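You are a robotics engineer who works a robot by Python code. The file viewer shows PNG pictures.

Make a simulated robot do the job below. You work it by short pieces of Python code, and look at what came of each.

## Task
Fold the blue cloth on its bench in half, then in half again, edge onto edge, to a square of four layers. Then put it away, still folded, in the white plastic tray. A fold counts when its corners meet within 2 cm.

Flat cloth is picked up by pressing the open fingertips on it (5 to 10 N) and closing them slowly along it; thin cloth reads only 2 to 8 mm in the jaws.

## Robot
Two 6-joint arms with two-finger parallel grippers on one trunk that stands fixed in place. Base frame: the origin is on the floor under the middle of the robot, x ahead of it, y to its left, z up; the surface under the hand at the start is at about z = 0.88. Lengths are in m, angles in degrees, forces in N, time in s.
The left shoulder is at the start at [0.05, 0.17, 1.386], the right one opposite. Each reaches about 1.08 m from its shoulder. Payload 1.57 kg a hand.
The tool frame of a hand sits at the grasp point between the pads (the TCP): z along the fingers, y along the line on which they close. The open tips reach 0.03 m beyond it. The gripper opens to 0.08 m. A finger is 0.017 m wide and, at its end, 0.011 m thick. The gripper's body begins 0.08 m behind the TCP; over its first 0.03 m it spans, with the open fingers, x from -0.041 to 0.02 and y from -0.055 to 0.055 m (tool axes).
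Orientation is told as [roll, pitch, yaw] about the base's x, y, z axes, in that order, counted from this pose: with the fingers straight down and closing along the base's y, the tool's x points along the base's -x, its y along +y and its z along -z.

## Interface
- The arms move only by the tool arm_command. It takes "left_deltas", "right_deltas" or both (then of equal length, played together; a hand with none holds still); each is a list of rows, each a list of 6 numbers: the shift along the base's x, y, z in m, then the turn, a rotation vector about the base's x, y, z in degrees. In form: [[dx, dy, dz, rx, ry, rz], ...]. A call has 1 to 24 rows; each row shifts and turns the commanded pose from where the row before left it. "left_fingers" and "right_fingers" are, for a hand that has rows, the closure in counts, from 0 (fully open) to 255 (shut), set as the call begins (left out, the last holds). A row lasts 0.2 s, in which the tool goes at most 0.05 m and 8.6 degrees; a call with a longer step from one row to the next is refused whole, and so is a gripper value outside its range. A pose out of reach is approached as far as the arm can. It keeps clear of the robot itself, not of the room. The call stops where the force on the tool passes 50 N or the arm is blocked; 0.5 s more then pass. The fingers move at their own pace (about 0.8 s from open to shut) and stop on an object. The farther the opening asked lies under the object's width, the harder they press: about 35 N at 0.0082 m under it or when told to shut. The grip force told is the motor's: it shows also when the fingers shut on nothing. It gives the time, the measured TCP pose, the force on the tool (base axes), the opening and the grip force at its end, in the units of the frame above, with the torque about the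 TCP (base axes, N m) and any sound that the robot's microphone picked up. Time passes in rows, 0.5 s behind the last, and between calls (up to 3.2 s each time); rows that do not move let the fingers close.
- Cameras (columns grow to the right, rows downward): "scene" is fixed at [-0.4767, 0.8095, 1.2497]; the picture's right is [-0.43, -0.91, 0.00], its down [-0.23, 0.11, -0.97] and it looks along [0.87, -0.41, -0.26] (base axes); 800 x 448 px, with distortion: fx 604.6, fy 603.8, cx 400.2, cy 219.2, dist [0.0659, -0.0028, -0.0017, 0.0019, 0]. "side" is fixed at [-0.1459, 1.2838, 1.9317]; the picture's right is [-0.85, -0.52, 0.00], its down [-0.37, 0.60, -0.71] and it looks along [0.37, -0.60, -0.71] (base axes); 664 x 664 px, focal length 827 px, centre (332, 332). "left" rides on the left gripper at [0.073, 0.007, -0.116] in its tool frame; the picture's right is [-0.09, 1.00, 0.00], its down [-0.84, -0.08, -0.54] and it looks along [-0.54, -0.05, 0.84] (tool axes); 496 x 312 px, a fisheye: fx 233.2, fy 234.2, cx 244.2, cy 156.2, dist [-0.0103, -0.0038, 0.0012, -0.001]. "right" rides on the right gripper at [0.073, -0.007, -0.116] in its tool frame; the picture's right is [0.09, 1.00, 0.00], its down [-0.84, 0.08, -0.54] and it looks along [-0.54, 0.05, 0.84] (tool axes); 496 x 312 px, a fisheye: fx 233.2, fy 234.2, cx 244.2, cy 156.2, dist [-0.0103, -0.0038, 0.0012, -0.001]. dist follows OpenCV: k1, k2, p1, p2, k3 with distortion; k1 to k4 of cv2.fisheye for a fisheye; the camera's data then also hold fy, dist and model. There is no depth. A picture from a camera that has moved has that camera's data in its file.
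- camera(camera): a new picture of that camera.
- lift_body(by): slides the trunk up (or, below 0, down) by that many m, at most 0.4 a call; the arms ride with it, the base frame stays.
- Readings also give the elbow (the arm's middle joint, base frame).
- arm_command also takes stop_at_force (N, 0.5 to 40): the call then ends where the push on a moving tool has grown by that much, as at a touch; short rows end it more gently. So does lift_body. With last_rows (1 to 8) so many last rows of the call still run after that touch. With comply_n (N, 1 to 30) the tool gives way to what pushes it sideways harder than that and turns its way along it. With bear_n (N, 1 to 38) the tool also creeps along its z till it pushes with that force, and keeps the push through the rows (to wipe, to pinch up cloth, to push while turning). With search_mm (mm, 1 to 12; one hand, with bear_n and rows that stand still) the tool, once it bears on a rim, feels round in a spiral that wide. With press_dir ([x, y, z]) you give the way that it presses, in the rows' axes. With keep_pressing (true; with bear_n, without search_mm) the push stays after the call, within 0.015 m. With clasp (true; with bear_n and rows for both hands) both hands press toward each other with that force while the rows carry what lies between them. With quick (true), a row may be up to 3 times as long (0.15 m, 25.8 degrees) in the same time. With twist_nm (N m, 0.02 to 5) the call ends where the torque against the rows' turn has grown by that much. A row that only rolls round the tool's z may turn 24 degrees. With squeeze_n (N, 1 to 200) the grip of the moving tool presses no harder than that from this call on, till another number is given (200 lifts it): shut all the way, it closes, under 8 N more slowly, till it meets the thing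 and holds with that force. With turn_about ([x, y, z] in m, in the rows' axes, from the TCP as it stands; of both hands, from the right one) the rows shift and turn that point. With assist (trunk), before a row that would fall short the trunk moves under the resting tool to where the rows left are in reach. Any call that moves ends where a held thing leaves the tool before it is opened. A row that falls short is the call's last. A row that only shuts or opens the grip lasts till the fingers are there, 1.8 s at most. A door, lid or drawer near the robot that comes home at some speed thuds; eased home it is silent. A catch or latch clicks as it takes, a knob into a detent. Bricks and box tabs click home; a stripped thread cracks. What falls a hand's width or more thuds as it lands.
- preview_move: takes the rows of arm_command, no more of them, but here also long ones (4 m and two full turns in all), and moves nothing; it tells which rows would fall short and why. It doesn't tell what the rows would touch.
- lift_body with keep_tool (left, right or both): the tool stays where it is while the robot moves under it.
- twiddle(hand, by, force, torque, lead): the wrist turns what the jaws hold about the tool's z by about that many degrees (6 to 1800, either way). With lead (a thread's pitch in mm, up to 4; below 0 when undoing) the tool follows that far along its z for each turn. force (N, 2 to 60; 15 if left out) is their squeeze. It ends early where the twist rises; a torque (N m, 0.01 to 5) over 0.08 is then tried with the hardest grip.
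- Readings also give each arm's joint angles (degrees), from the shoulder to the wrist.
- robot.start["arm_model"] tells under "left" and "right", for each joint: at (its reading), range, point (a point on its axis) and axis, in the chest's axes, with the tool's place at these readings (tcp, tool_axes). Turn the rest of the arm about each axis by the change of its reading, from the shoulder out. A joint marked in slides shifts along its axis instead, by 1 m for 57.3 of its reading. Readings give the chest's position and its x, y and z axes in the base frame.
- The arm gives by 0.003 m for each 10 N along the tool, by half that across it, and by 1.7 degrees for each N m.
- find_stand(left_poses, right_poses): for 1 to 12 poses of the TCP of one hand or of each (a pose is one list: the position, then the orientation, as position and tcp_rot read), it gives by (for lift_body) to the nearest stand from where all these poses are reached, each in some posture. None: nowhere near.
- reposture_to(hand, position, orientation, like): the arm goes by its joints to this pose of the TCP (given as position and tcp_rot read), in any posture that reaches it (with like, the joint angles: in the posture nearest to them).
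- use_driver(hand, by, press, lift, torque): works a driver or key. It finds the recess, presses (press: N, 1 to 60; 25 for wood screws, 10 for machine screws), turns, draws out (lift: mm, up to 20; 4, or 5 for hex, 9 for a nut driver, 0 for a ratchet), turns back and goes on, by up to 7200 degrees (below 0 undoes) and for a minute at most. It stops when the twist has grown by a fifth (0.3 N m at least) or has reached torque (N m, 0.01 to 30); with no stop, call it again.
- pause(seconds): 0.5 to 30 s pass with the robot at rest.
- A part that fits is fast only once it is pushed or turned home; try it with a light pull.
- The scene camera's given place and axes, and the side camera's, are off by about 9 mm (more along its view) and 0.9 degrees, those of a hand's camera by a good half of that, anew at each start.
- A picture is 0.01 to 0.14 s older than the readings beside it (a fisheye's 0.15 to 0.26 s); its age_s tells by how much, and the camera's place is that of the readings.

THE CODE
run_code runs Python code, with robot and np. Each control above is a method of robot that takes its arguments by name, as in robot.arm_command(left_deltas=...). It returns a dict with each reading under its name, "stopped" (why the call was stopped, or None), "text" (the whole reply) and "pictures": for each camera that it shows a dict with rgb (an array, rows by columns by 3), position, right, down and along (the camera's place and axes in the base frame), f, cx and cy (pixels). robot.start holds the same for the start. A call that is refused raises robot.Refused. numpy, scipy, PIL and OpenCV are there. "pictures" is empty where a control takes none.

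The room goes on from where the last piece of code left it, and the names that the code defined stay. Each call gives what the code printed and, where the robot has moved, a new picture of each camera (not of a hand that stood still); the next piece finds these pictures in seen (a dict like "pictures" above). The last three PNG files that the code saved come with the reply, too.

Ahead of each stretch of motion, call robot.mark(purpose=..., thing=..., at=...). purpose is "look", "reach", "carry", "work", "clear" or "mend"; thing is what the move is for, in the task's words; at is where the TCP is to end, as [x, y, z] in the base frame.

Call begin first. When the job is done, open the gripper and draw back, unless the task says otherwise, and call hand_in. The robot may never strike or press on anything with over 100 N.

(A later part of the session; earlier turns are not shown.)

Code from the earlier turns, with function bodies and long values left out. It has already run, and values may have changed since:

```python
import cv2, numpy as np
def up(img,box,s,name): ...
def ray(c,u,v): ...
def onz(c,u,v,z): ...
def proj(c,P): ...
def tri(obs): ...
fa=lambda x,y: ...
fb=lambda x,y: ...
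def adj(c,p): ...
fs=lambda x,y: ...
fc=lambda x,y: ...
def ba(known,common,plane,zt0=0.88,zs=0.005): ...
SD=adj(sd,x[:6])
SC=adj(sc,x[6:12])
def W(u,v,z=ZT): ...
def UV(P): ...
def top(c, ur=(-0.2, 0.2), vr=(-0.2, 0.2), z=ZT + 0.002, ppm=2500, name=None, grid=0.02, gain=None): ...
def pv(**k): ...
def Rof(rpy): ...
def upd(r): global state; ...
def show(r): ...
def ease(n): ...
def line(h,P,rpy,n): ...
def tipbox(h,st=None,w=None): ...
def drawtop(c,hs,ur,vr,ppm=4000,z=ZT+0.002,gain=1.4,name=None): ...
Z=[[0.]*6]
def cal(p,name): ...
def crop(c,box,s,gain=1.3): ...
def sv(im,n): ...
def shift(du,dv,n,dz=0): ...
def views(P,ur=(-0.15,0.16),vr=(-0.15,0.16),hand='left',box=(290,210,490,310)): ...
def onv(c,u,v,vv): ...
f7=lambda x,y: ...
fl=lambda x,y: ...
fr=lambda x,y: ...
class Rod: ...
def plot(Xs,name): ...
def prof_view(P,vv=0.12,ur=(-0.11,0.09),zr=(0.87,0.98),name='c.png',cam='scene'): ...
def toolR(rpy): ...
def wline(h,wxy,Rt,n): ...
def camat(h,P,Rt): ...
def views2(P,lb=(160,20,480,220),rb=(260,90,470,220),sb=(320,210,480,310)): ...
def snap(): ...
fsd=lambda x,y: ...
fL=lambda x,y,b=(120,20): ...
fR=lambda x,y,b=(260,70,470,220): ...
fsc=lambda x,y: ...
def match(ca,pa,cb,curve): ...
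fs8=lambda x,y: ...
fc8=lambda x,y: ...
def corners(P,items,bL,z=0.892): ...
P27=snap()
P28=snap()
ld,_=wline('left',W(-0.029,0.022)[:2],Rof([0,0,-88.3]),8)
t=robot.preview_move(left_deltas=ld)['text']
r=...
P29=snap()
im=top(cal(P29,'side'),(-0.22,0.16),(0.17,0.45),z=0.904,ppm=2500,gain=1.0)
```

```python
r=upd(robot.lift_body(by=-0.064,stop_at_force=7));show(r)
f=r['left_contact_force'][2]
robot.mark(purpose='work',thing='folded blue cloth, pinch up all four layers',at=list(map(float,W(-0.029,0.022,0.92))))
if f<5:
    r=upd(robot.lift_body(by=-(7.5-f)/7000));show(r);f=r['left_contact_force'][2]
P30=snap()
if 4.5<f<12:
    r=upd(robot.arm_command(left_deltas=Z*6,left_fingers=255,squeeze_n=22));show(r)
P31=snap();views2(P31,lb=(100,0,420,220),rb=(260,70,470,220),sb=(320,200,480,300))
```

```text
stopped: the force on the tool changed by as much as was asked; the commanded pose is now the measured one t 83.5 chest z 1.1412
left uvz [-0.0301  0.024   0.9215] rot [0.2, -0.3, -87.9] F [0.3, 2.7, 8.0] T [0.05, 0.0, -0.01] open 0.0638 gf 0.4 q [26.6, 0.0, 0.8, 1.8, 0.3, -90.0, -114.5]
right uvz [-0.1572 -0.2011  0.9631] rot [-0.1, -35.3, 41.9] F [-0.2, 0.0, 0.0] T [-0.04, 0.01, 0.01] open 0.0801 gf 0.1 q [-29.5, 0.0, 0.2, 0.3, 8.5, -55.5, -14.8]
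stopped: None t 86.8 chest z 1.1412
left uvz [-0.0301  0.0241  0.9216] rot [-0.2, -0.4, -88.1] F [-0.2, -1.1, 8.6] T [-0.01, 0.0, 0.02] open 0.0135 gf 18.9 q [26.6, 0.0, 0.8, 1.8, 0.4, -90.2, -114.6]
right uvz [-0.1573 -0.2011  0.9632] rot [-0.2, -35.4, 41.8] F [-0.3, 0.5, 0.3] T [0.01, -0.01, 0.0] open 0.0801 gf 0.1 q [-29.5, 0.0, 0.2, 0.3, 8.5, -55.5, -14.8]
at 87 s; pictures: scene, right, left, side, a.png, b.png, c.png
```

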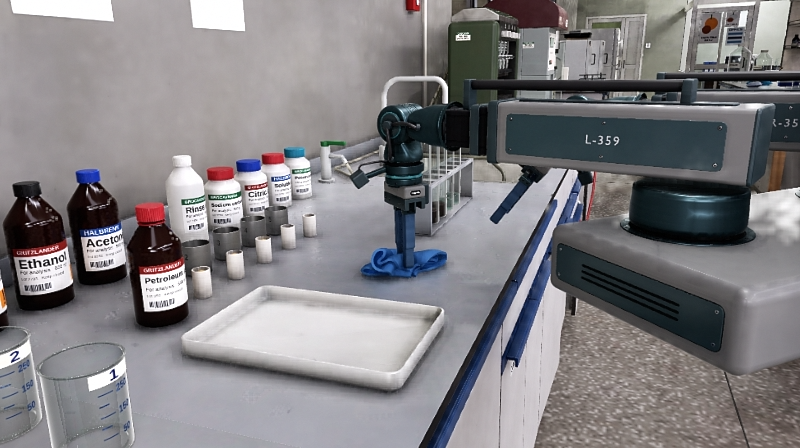

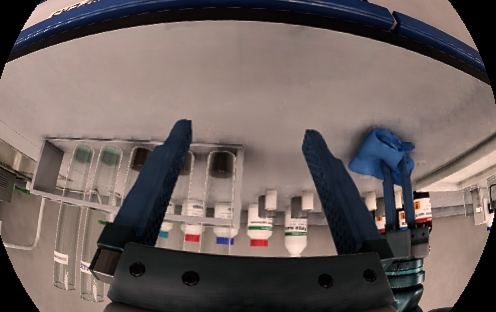

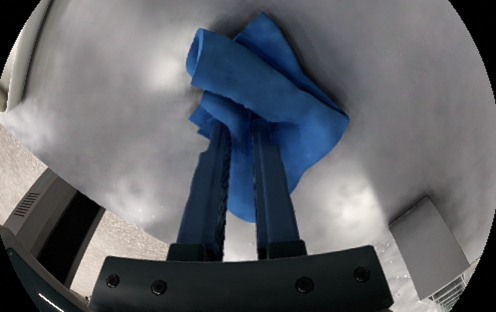

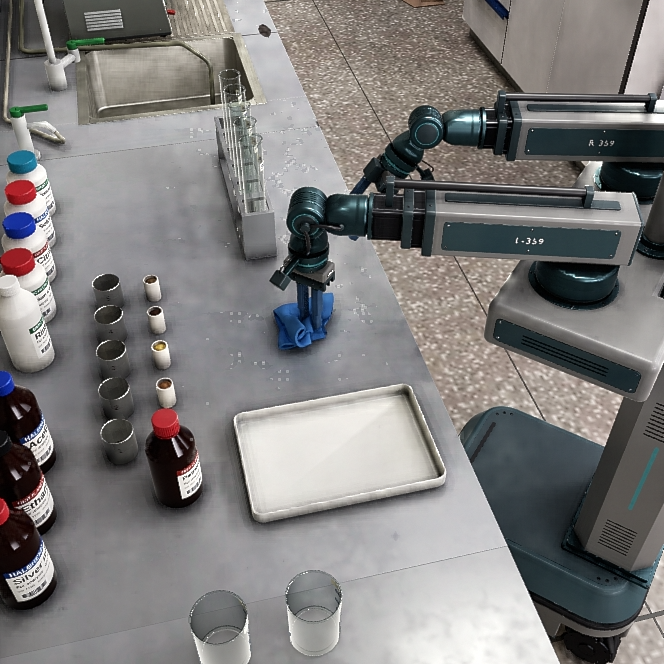

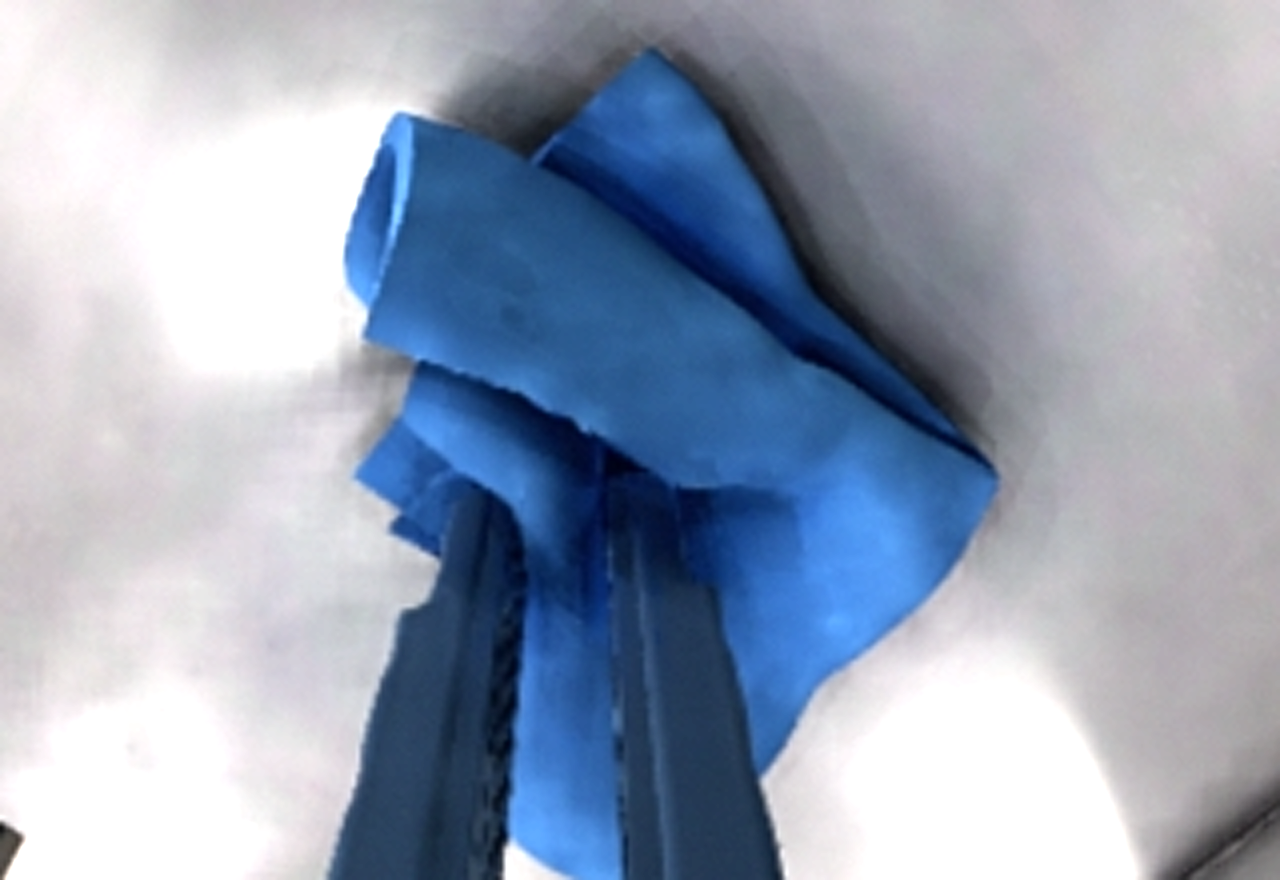

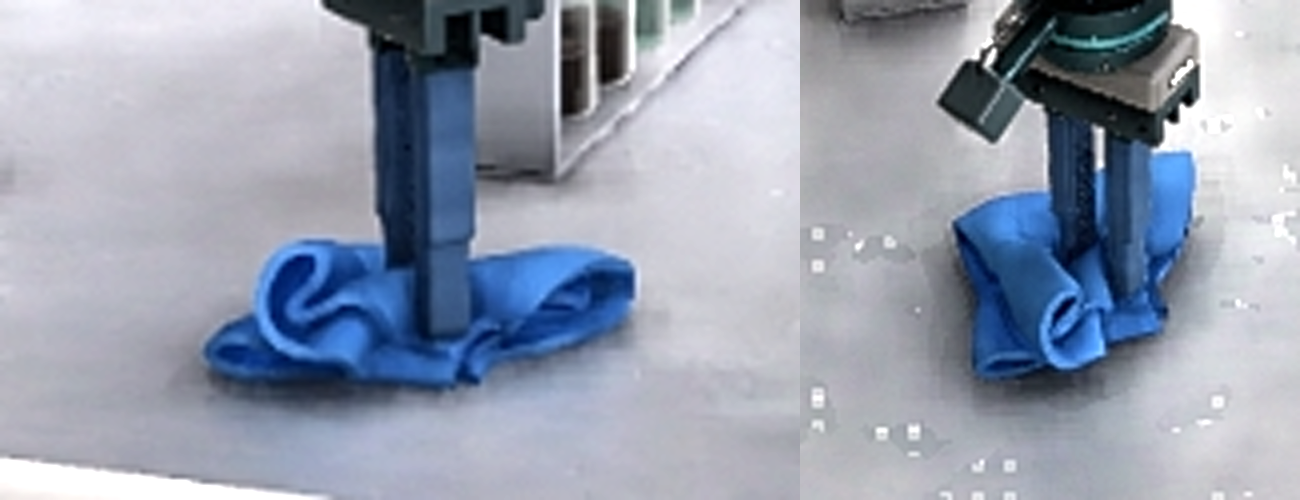

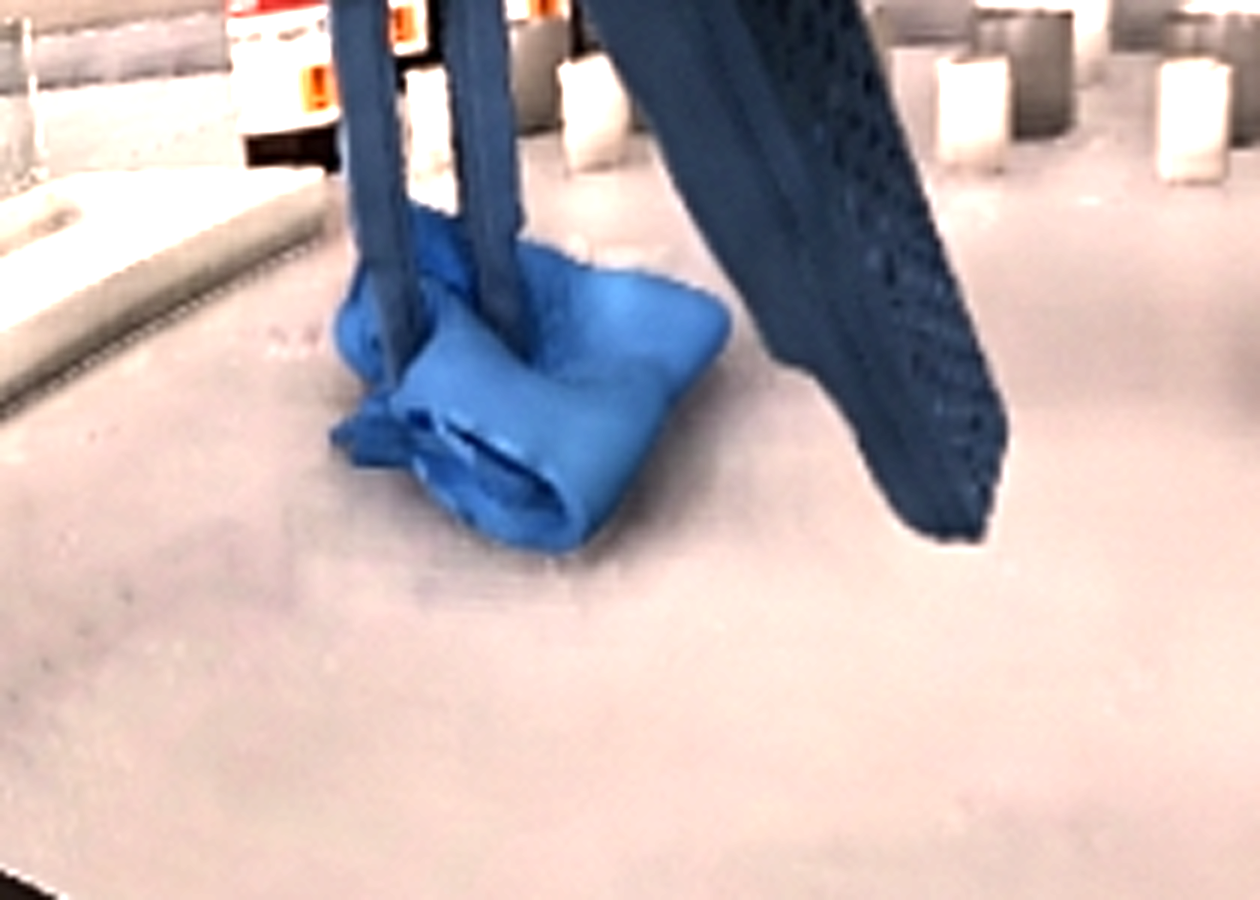

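```python
robot.mark(purpose='carry',thing='folded blue cloth into the white plastic tray',at=list(map(float,W(-0.04,0.325,0.926))))
r=upd(robot.lift_body(by=0.115));show(r)
P32=snap();views2(P32,lb=(100,0,420,220),rb=(260,70,470,220),sb=(320,170,480,270))
sv(np.hstack([crop(P32['side'],(250,240,360,350),7,1.4),crop(P32['scene'],(350,170,460,280),7,1.4)]),'b.png')
```

```text
stopped: None t 88.5 chest z 1.2582
left uvz [-0.03    0.0228  1.0377] rot [-0.2, -0.4, -88.1] F [0.0, 0.0, 0.0] T [-0.02, -0.01, 0.0] open 0.0126 gf 20.0 q [26.6, 0.0, 0.8, 1.8, 0.4, -90.3, -114.6]
right uvz [-0.1568 -0.2005  1.0779] rot [-0.1, -35.2, 41.8] F [-0.3, 0.7, 0.0] T [0.01, 0.01, 0.02] open 0.0801 gf 0.1 q [-29.5, 0.0, 0.3, 0.3, 8.4, -55.6, -14.8]
at 89 s; pictures: scene, right, left, side, a.png, c.png, b.png
```

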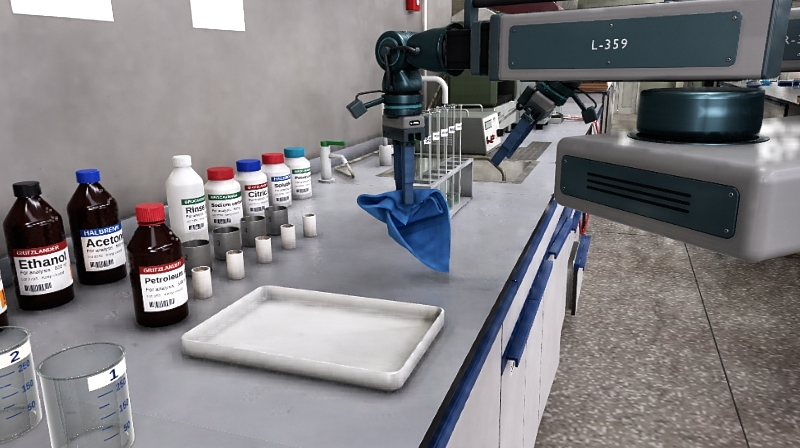

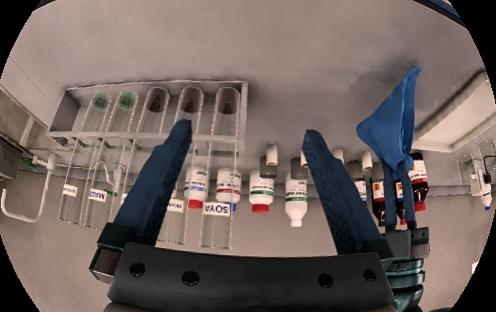

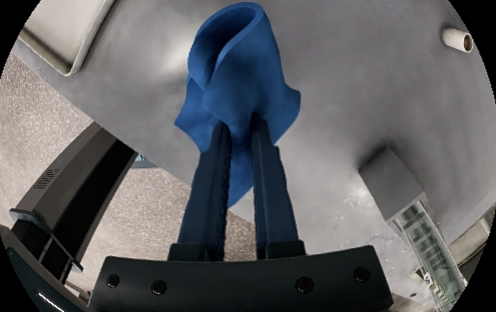

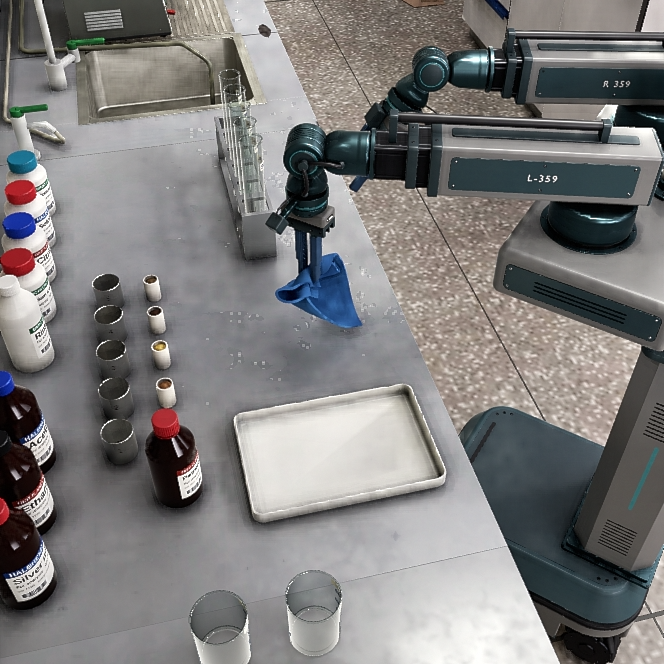

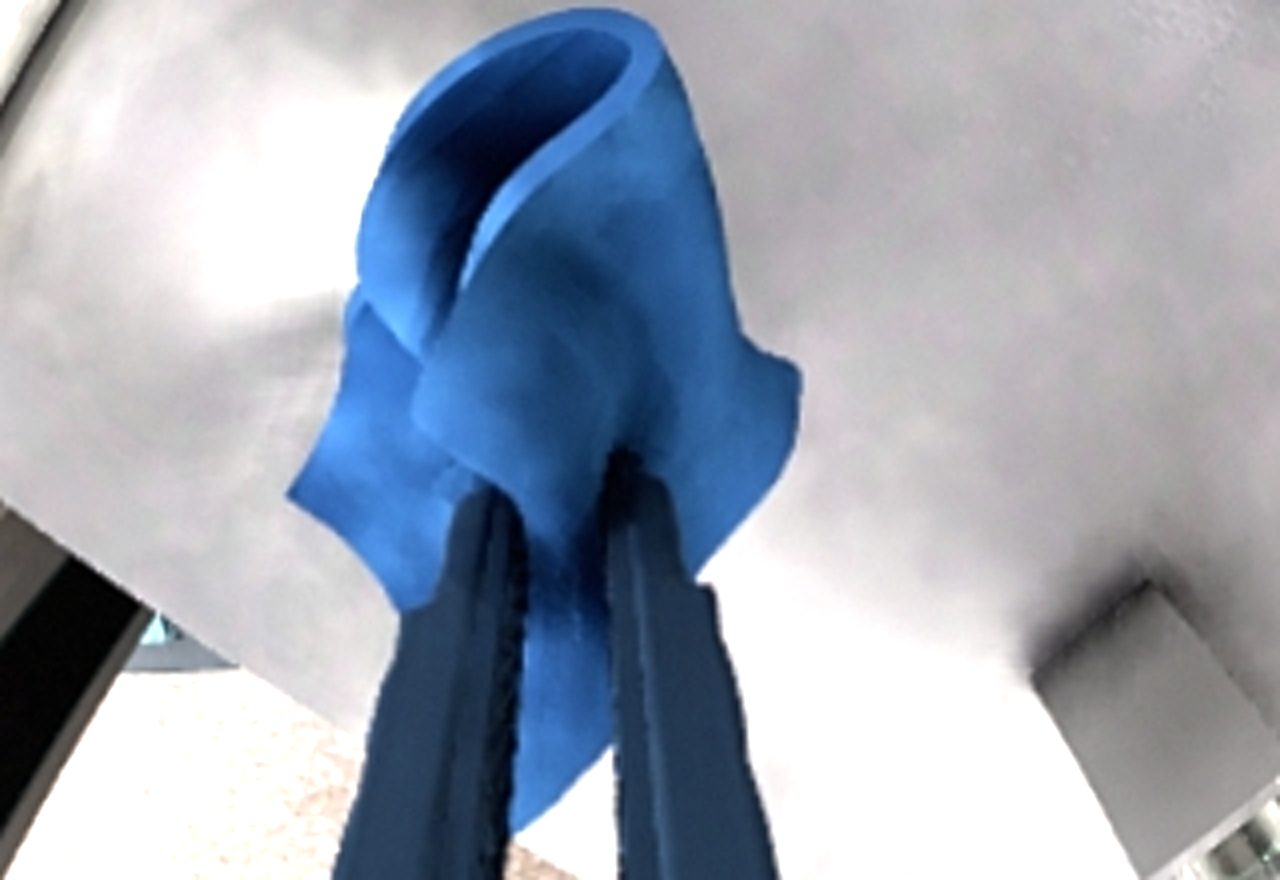

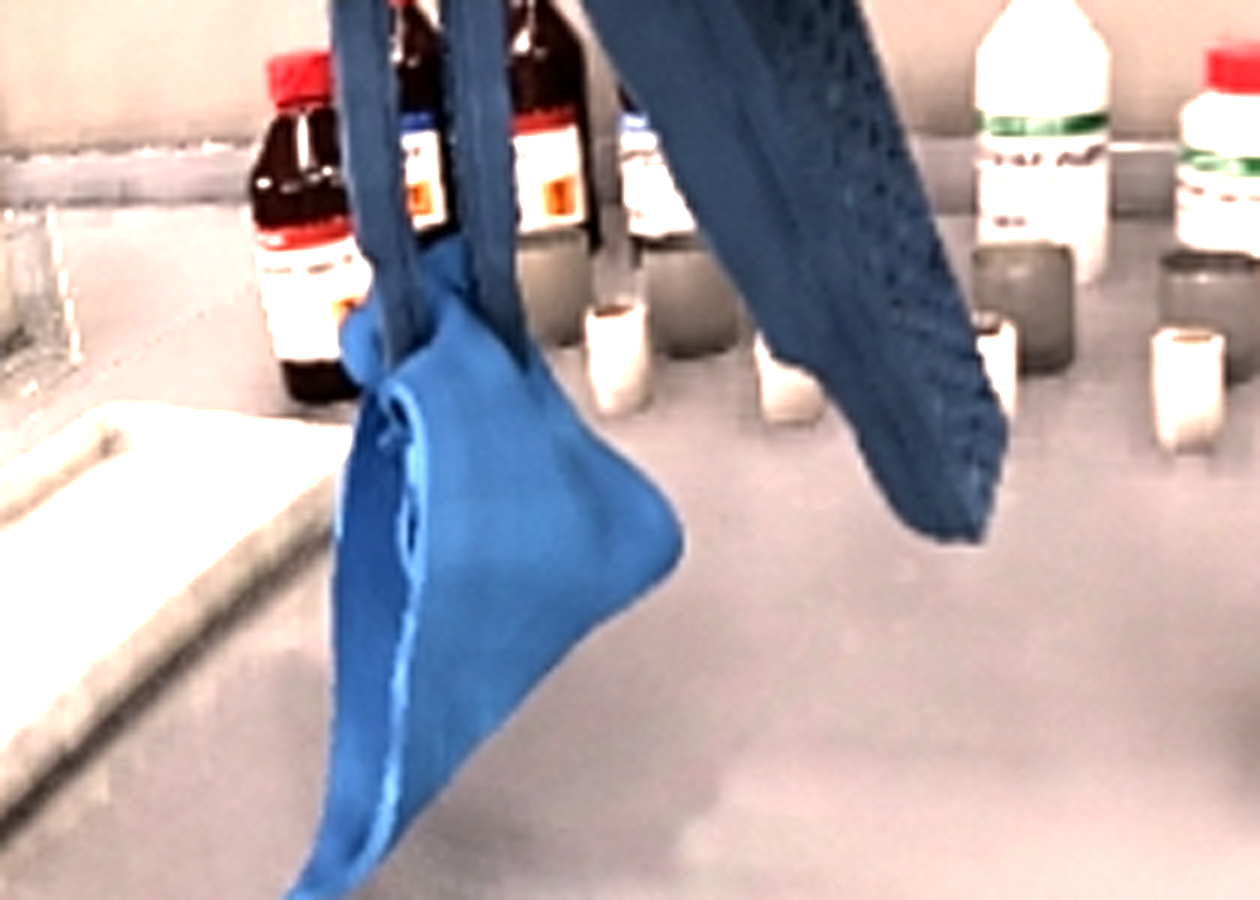

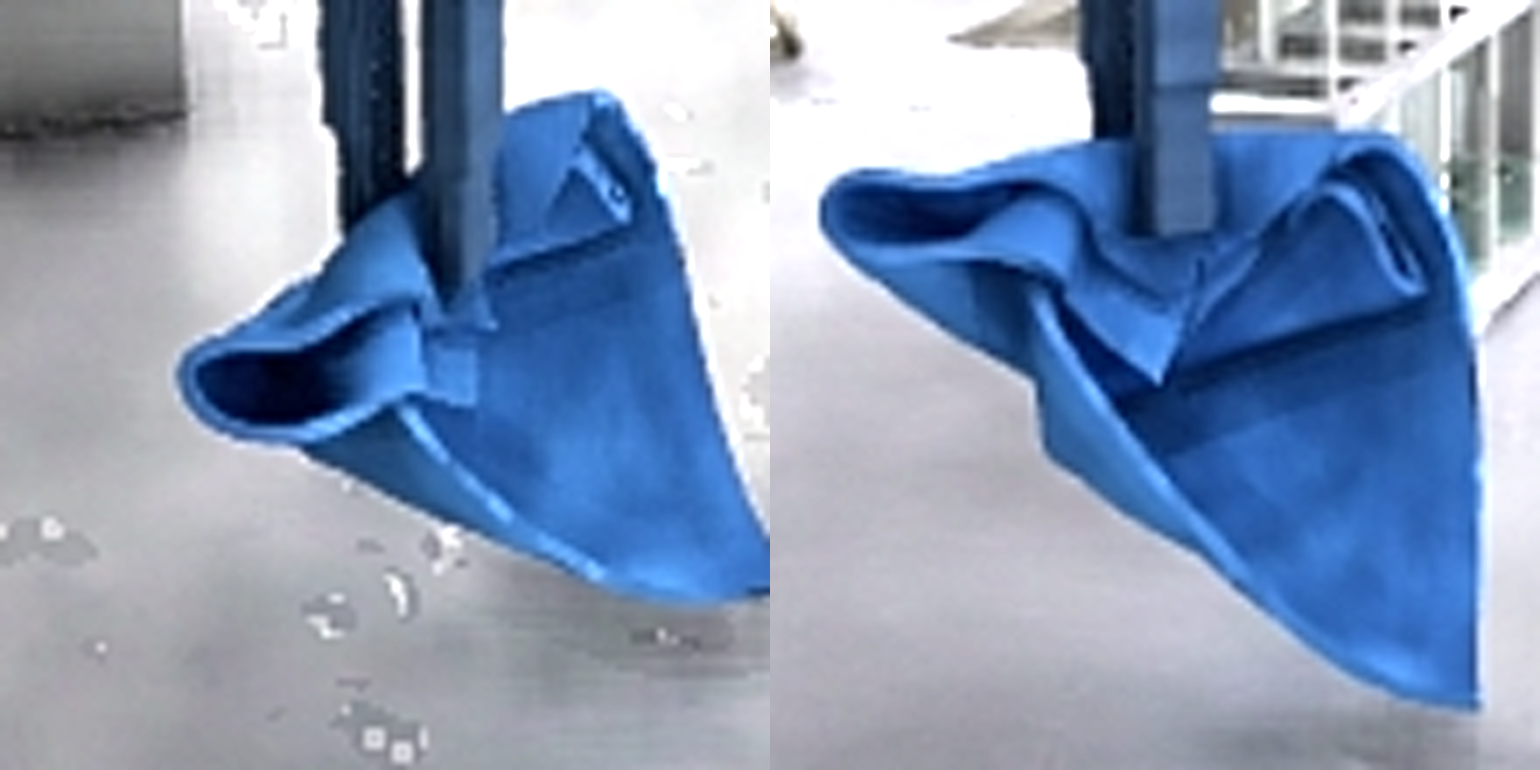

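```python
P=P32
sv(np.hstack([crop(P['side'],(265,240,375,340),7,1.4),crop(P['scene'],(350,180,460,280),7,1.4)]),'b.png')
sv(crop(P['right'],(340,50,440,180),8,2.0)[::-1,::-1].copy(),'a.png')
gs=lambda x,y:(250+x/7-0.5,240+y/7-0.5);gc=lambda x,y:(350+(x-770)/7-0.5,170+y/7-0.5)
for nm,a,b in[('c1',(786,590),(1478,708)),('c3',(474,403),(1160,383)),('c4',(495,328),(1192,315)),('crease free end',(605,92),(1385,142)),('inner crease',(625,215),(1420,290)),('top tube mouth',(180,375),(822,205))]:
    X,e=tri([(SD,*gs(*a)),(SC,*gc(*b))]);print(nm,UV(X),e)
X,e=tri([(P['left'],*fL(290,495,(100,0))),(SC,*gc(1478,708))]);print('c1 L',UV(X),e)
X,e=tri([(P['left'],*fL(802,375,(100,0))),(P['right'],*fR(683,545))]);print('apex',UV(X),e)
```

```text
c1 [-0.1235  0.0469  0.8989] [0.0014, 0.0014]
c3 [-0.0413  0.0445  0.9723] [0.0003, 0.0003]
c4 [-0.0474  0.037   0.9888] [0.0011, 0.0011]
crease free end [-0.0822 -0.0042  1.0264] [0.0011, 0.0011]
inner crease [-0.0894 -0.005   0.9874] [0.0014, 0.0014]
top tube mouth [0.0346 0.0734 1.0174] [0.0009, 0.0009]
c1 L [-0.1253  0.0545  0.9016] [0.002, 0.002]
apex [ 0.0127 -0.0075  0.9443] [0.0002, 0.0002]
at 89 s; pictures: b.png, a.png
```

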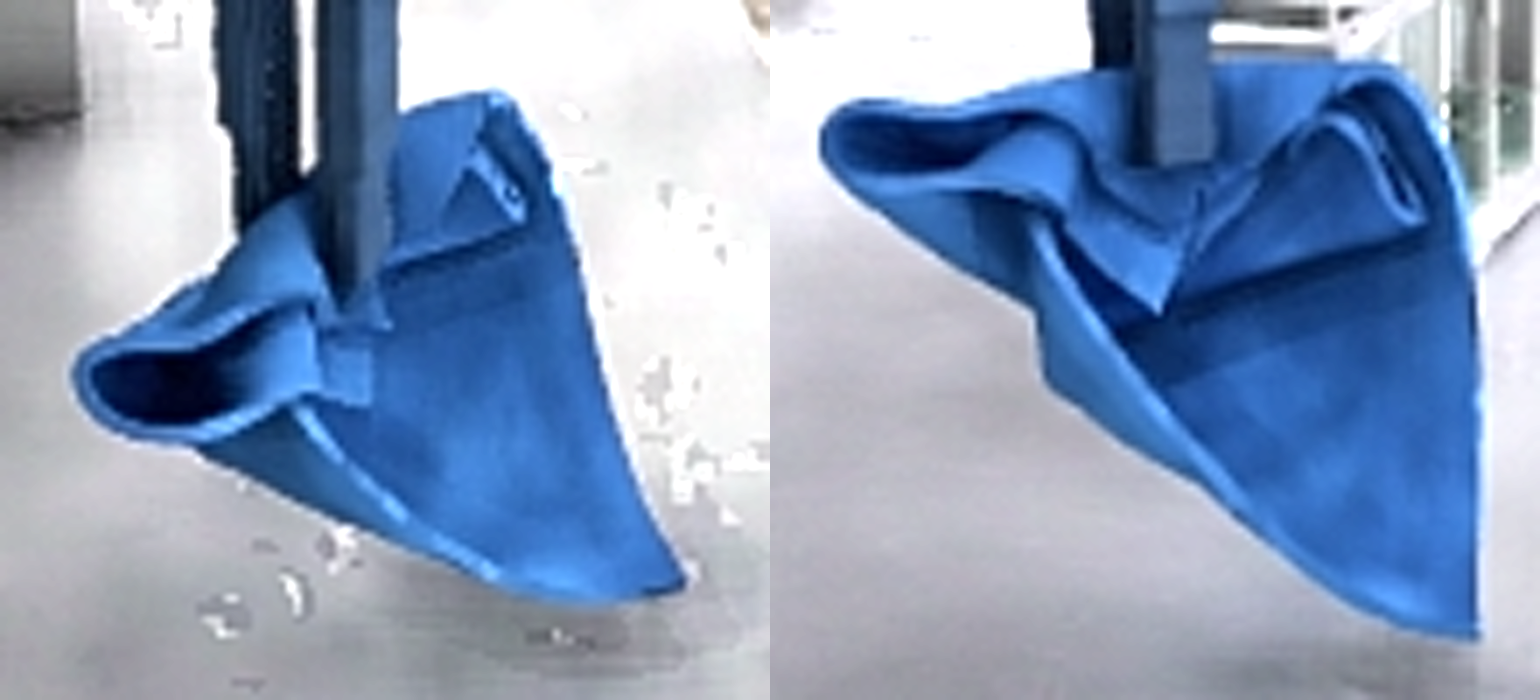

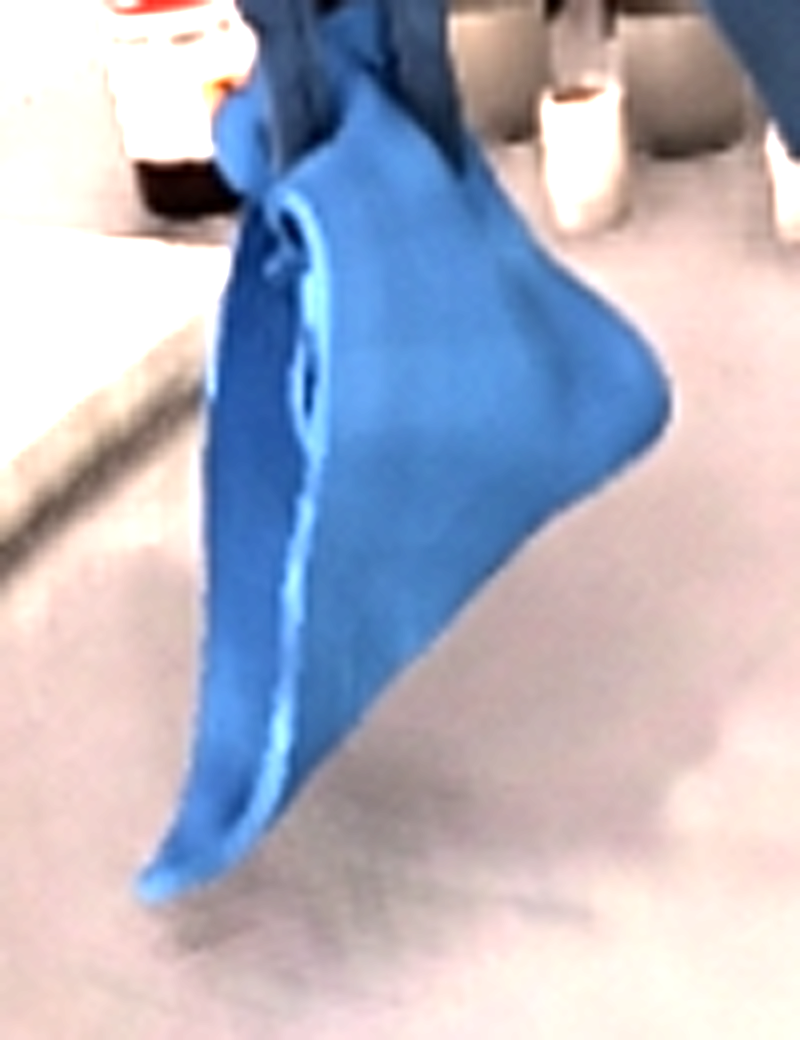

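```python
ld,_=wline('left',W(0.012,0.311)[:2],Rof([0,0,-96]),13)
t=robot.preview_move(left_deltas=ld)['text'];print(t)
if 'every row is in reach' in t:
    r=upd(robot.lift_body(by=0.022));show(r)
    r=upd(robot.arm_command(left_deltas=ld));show(r)
    r=upd(robot.lift_body(by=-0.035));show(r)
def views3(P,lb=(70,0,400,230),sdb=(275,370,415,510),scb=(245,230,405,370)):
    sv(crop(P['left'],lb,4,1.4),'a.png')
    sv(np.hstack([crop(P['side'],sdb,6,1.1),crop(P['scene'],scb,6,1.1)]),'b.png')
P33=snap();views3(P33)
```

```text
every row is in reach
stopped: None t 90.8 chest z 1.279
left uvz [-0.029   0.0233  1.0579] rot [-0.2, -0.4, -88.1] F [0.1, 1.0, -1.3] T [-0.01, 0.01, 0.01] open 0.0126 gf 19.9 q [26.7, 0.0, 0.8, 1.9, 0.4, -90.3, -114.7]
right uvz [-0.1567 -0.1999  1.0991] rot [-0.1, -35.1, 41.9] F [-0.2, -0.1, 1.0] T [0.0, 0.01, 0.0] open 0.0801 gf 0.0 q [-29.6, 0.0, 0.2, 0.3, 8.4, -55.7, -14.7]
stopped: None t 94.1 chest z 1.2786
left uvz [0.0115 0.3115 1.0584] rot [0.0, 0.1, -95.7] F [-0.1, 0.3, -0.4] T [0.0, 0.01, 0.11] open 0.0126 gf 19.4 q [61.7, 0.0, 2.4, 3.4, 0.2, -89.8, -157.3]
right uvz [-0.1564 -0.1998  1.0989] rot [-0.2, -35.3, 41.7] F [-0.2, -1.4, -0.2] T [-0.02, -0.03, -0.02] open 0.0801 gf 0.0 q [-29.6, 0.0, 0.2, 0.3, 8.4, -55.6, -14.8]
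stopped: None t 95.2 chest z 1.2438
left uvz [0.0122 0.3122 1.0231] rot [0.2, -0.1, -95.9] F [-0.5, -1.0, -0.5] T [0.01, 0.02, 0.12] open 0.0126 gf 19.7 q [61.7, 0.0, 2.4, 3.4, 0.2, -89.9, -157.6]
right uvz [-0.1553 -0.2004  1.0647] rot [-0.2, -35.3, 41.7] F [0.3, 0.3, 0.1] T [0.03, -0.02, 0.04] open 0.0801 gf 0.1 q [-29.6, 0.0, 0.3, 0.3, 8.4, -55.5, -14.8]
at 96 s; pictures: scene, right, left, side, a.png, b.png
```

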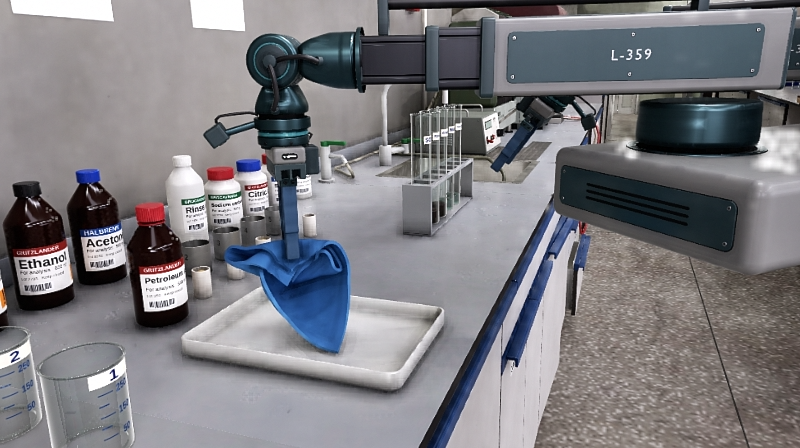

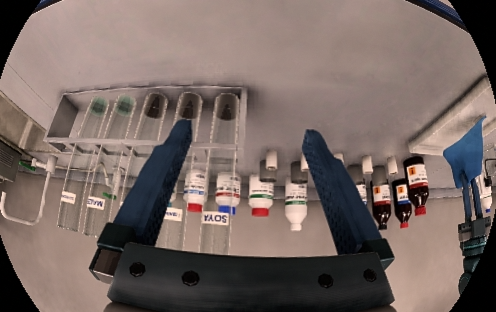

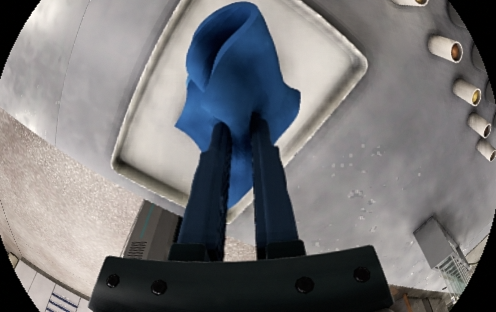

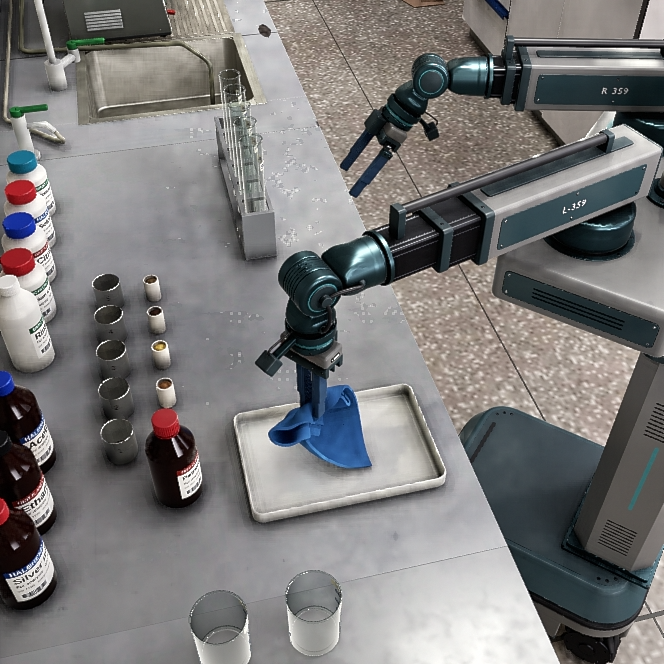

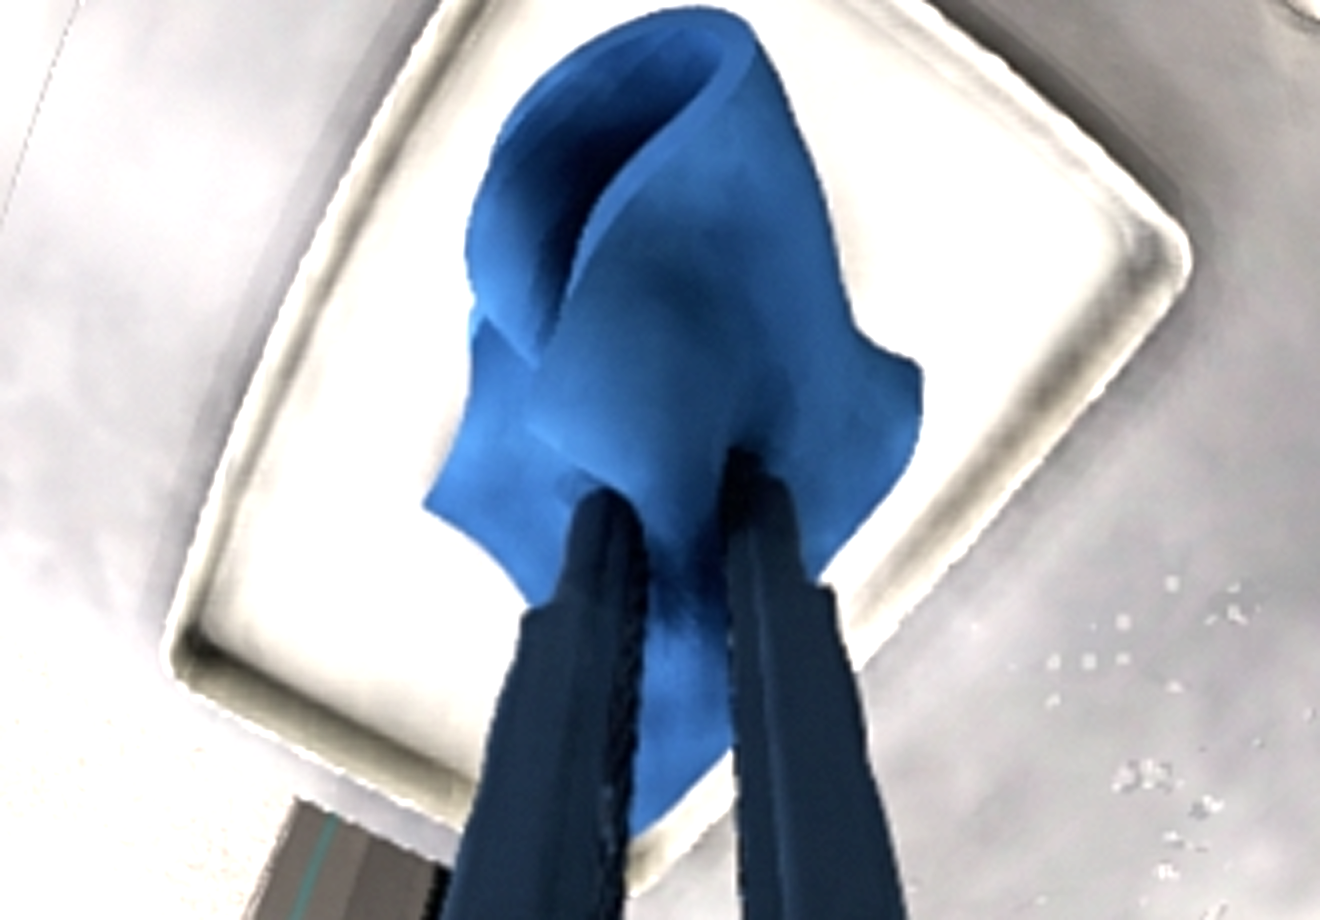

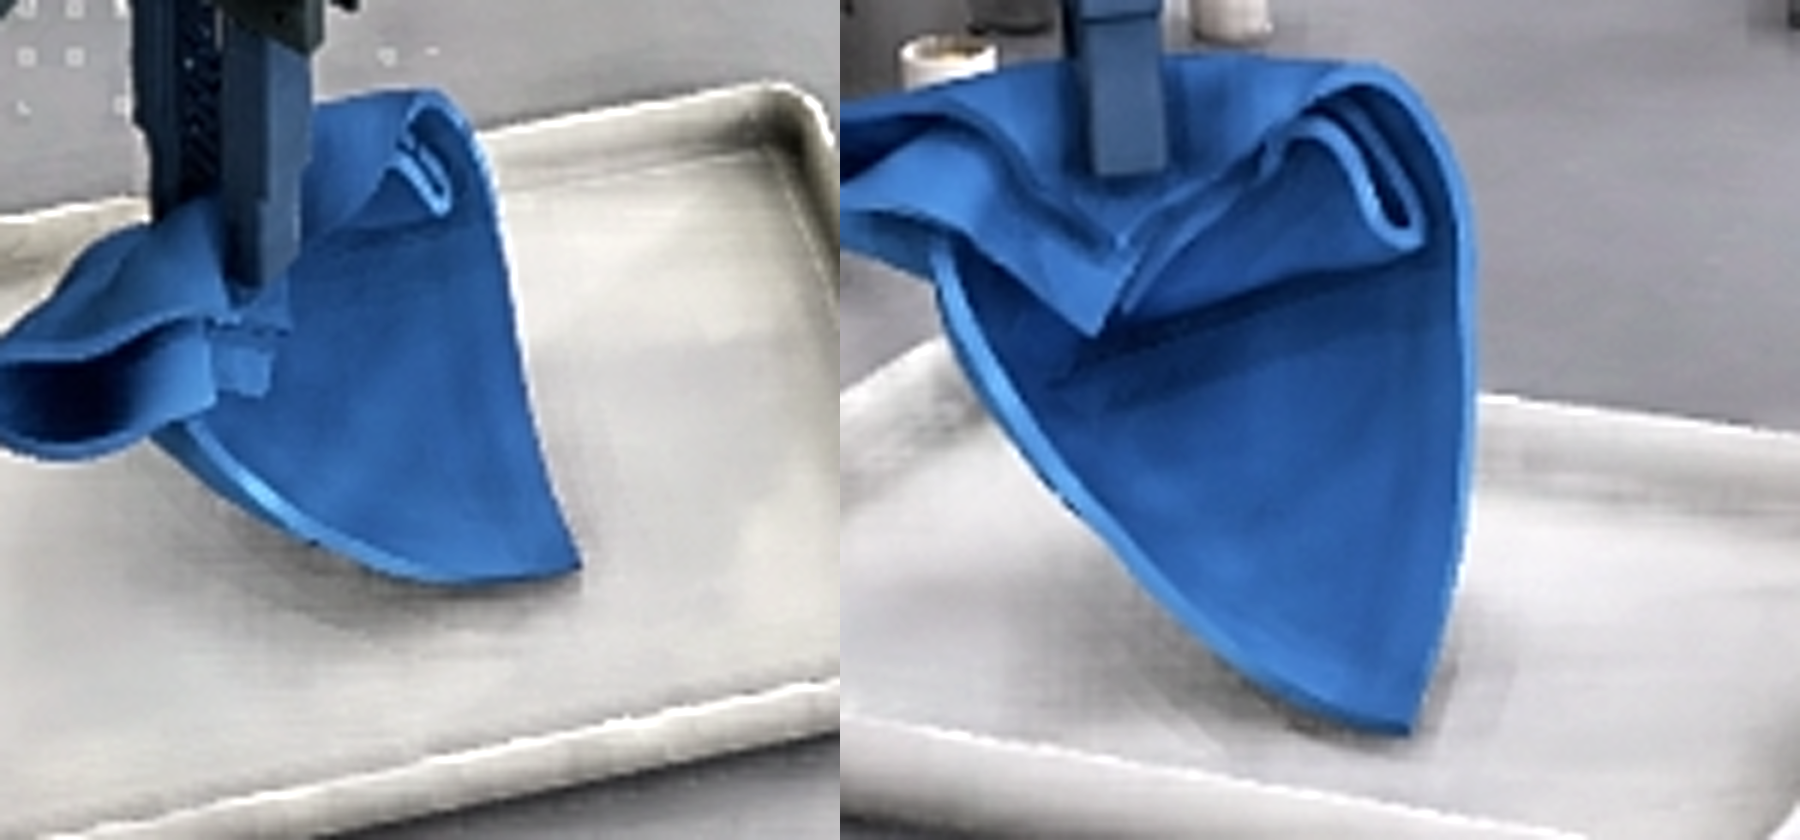

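```python
r=upd(robot.lift_body(by=-0.045));show(r)
def views3(P,lb=(70,0,400,230),sdb=(255,380,395,500),scb=(215,250,385,370)):
    sv(crop(P['left'],lb,4,1.4),'a.png')
    sv(np.hstack([crop(P['side'],sdb,6,1.2),crop(P['scene'],scb,6,1.2)]),'b.png')
P34=snap();views3(P34)
```

```text
stopped: None t 96.7 chest z 1.1995
left uvz [0.0125 0.3117 0.9788] rot [0.2, -0.1, -95.9] F [0.6, 0.1, 0.4] T [0.04, 0.05, 0.14] open 0.0126 gf 19.8 q [61.7, 0.0, 2.4, 3.4, 0.2, -89.9, -157.6]
right uvz [-0.1571 -0.1998  1.0206] rot [-0.2, -35.3, 41.7] F [-0.3, 0.1, -0.3] T [-0.04, -0.04, -0.02] open 0.0801 gf 0.1 q [-29.5, 0.0, 0.2, 0.3, 8.5, -55.5, -14.8]
at 97 s; pictures: scene, right, left, side, a.png, b.png
```

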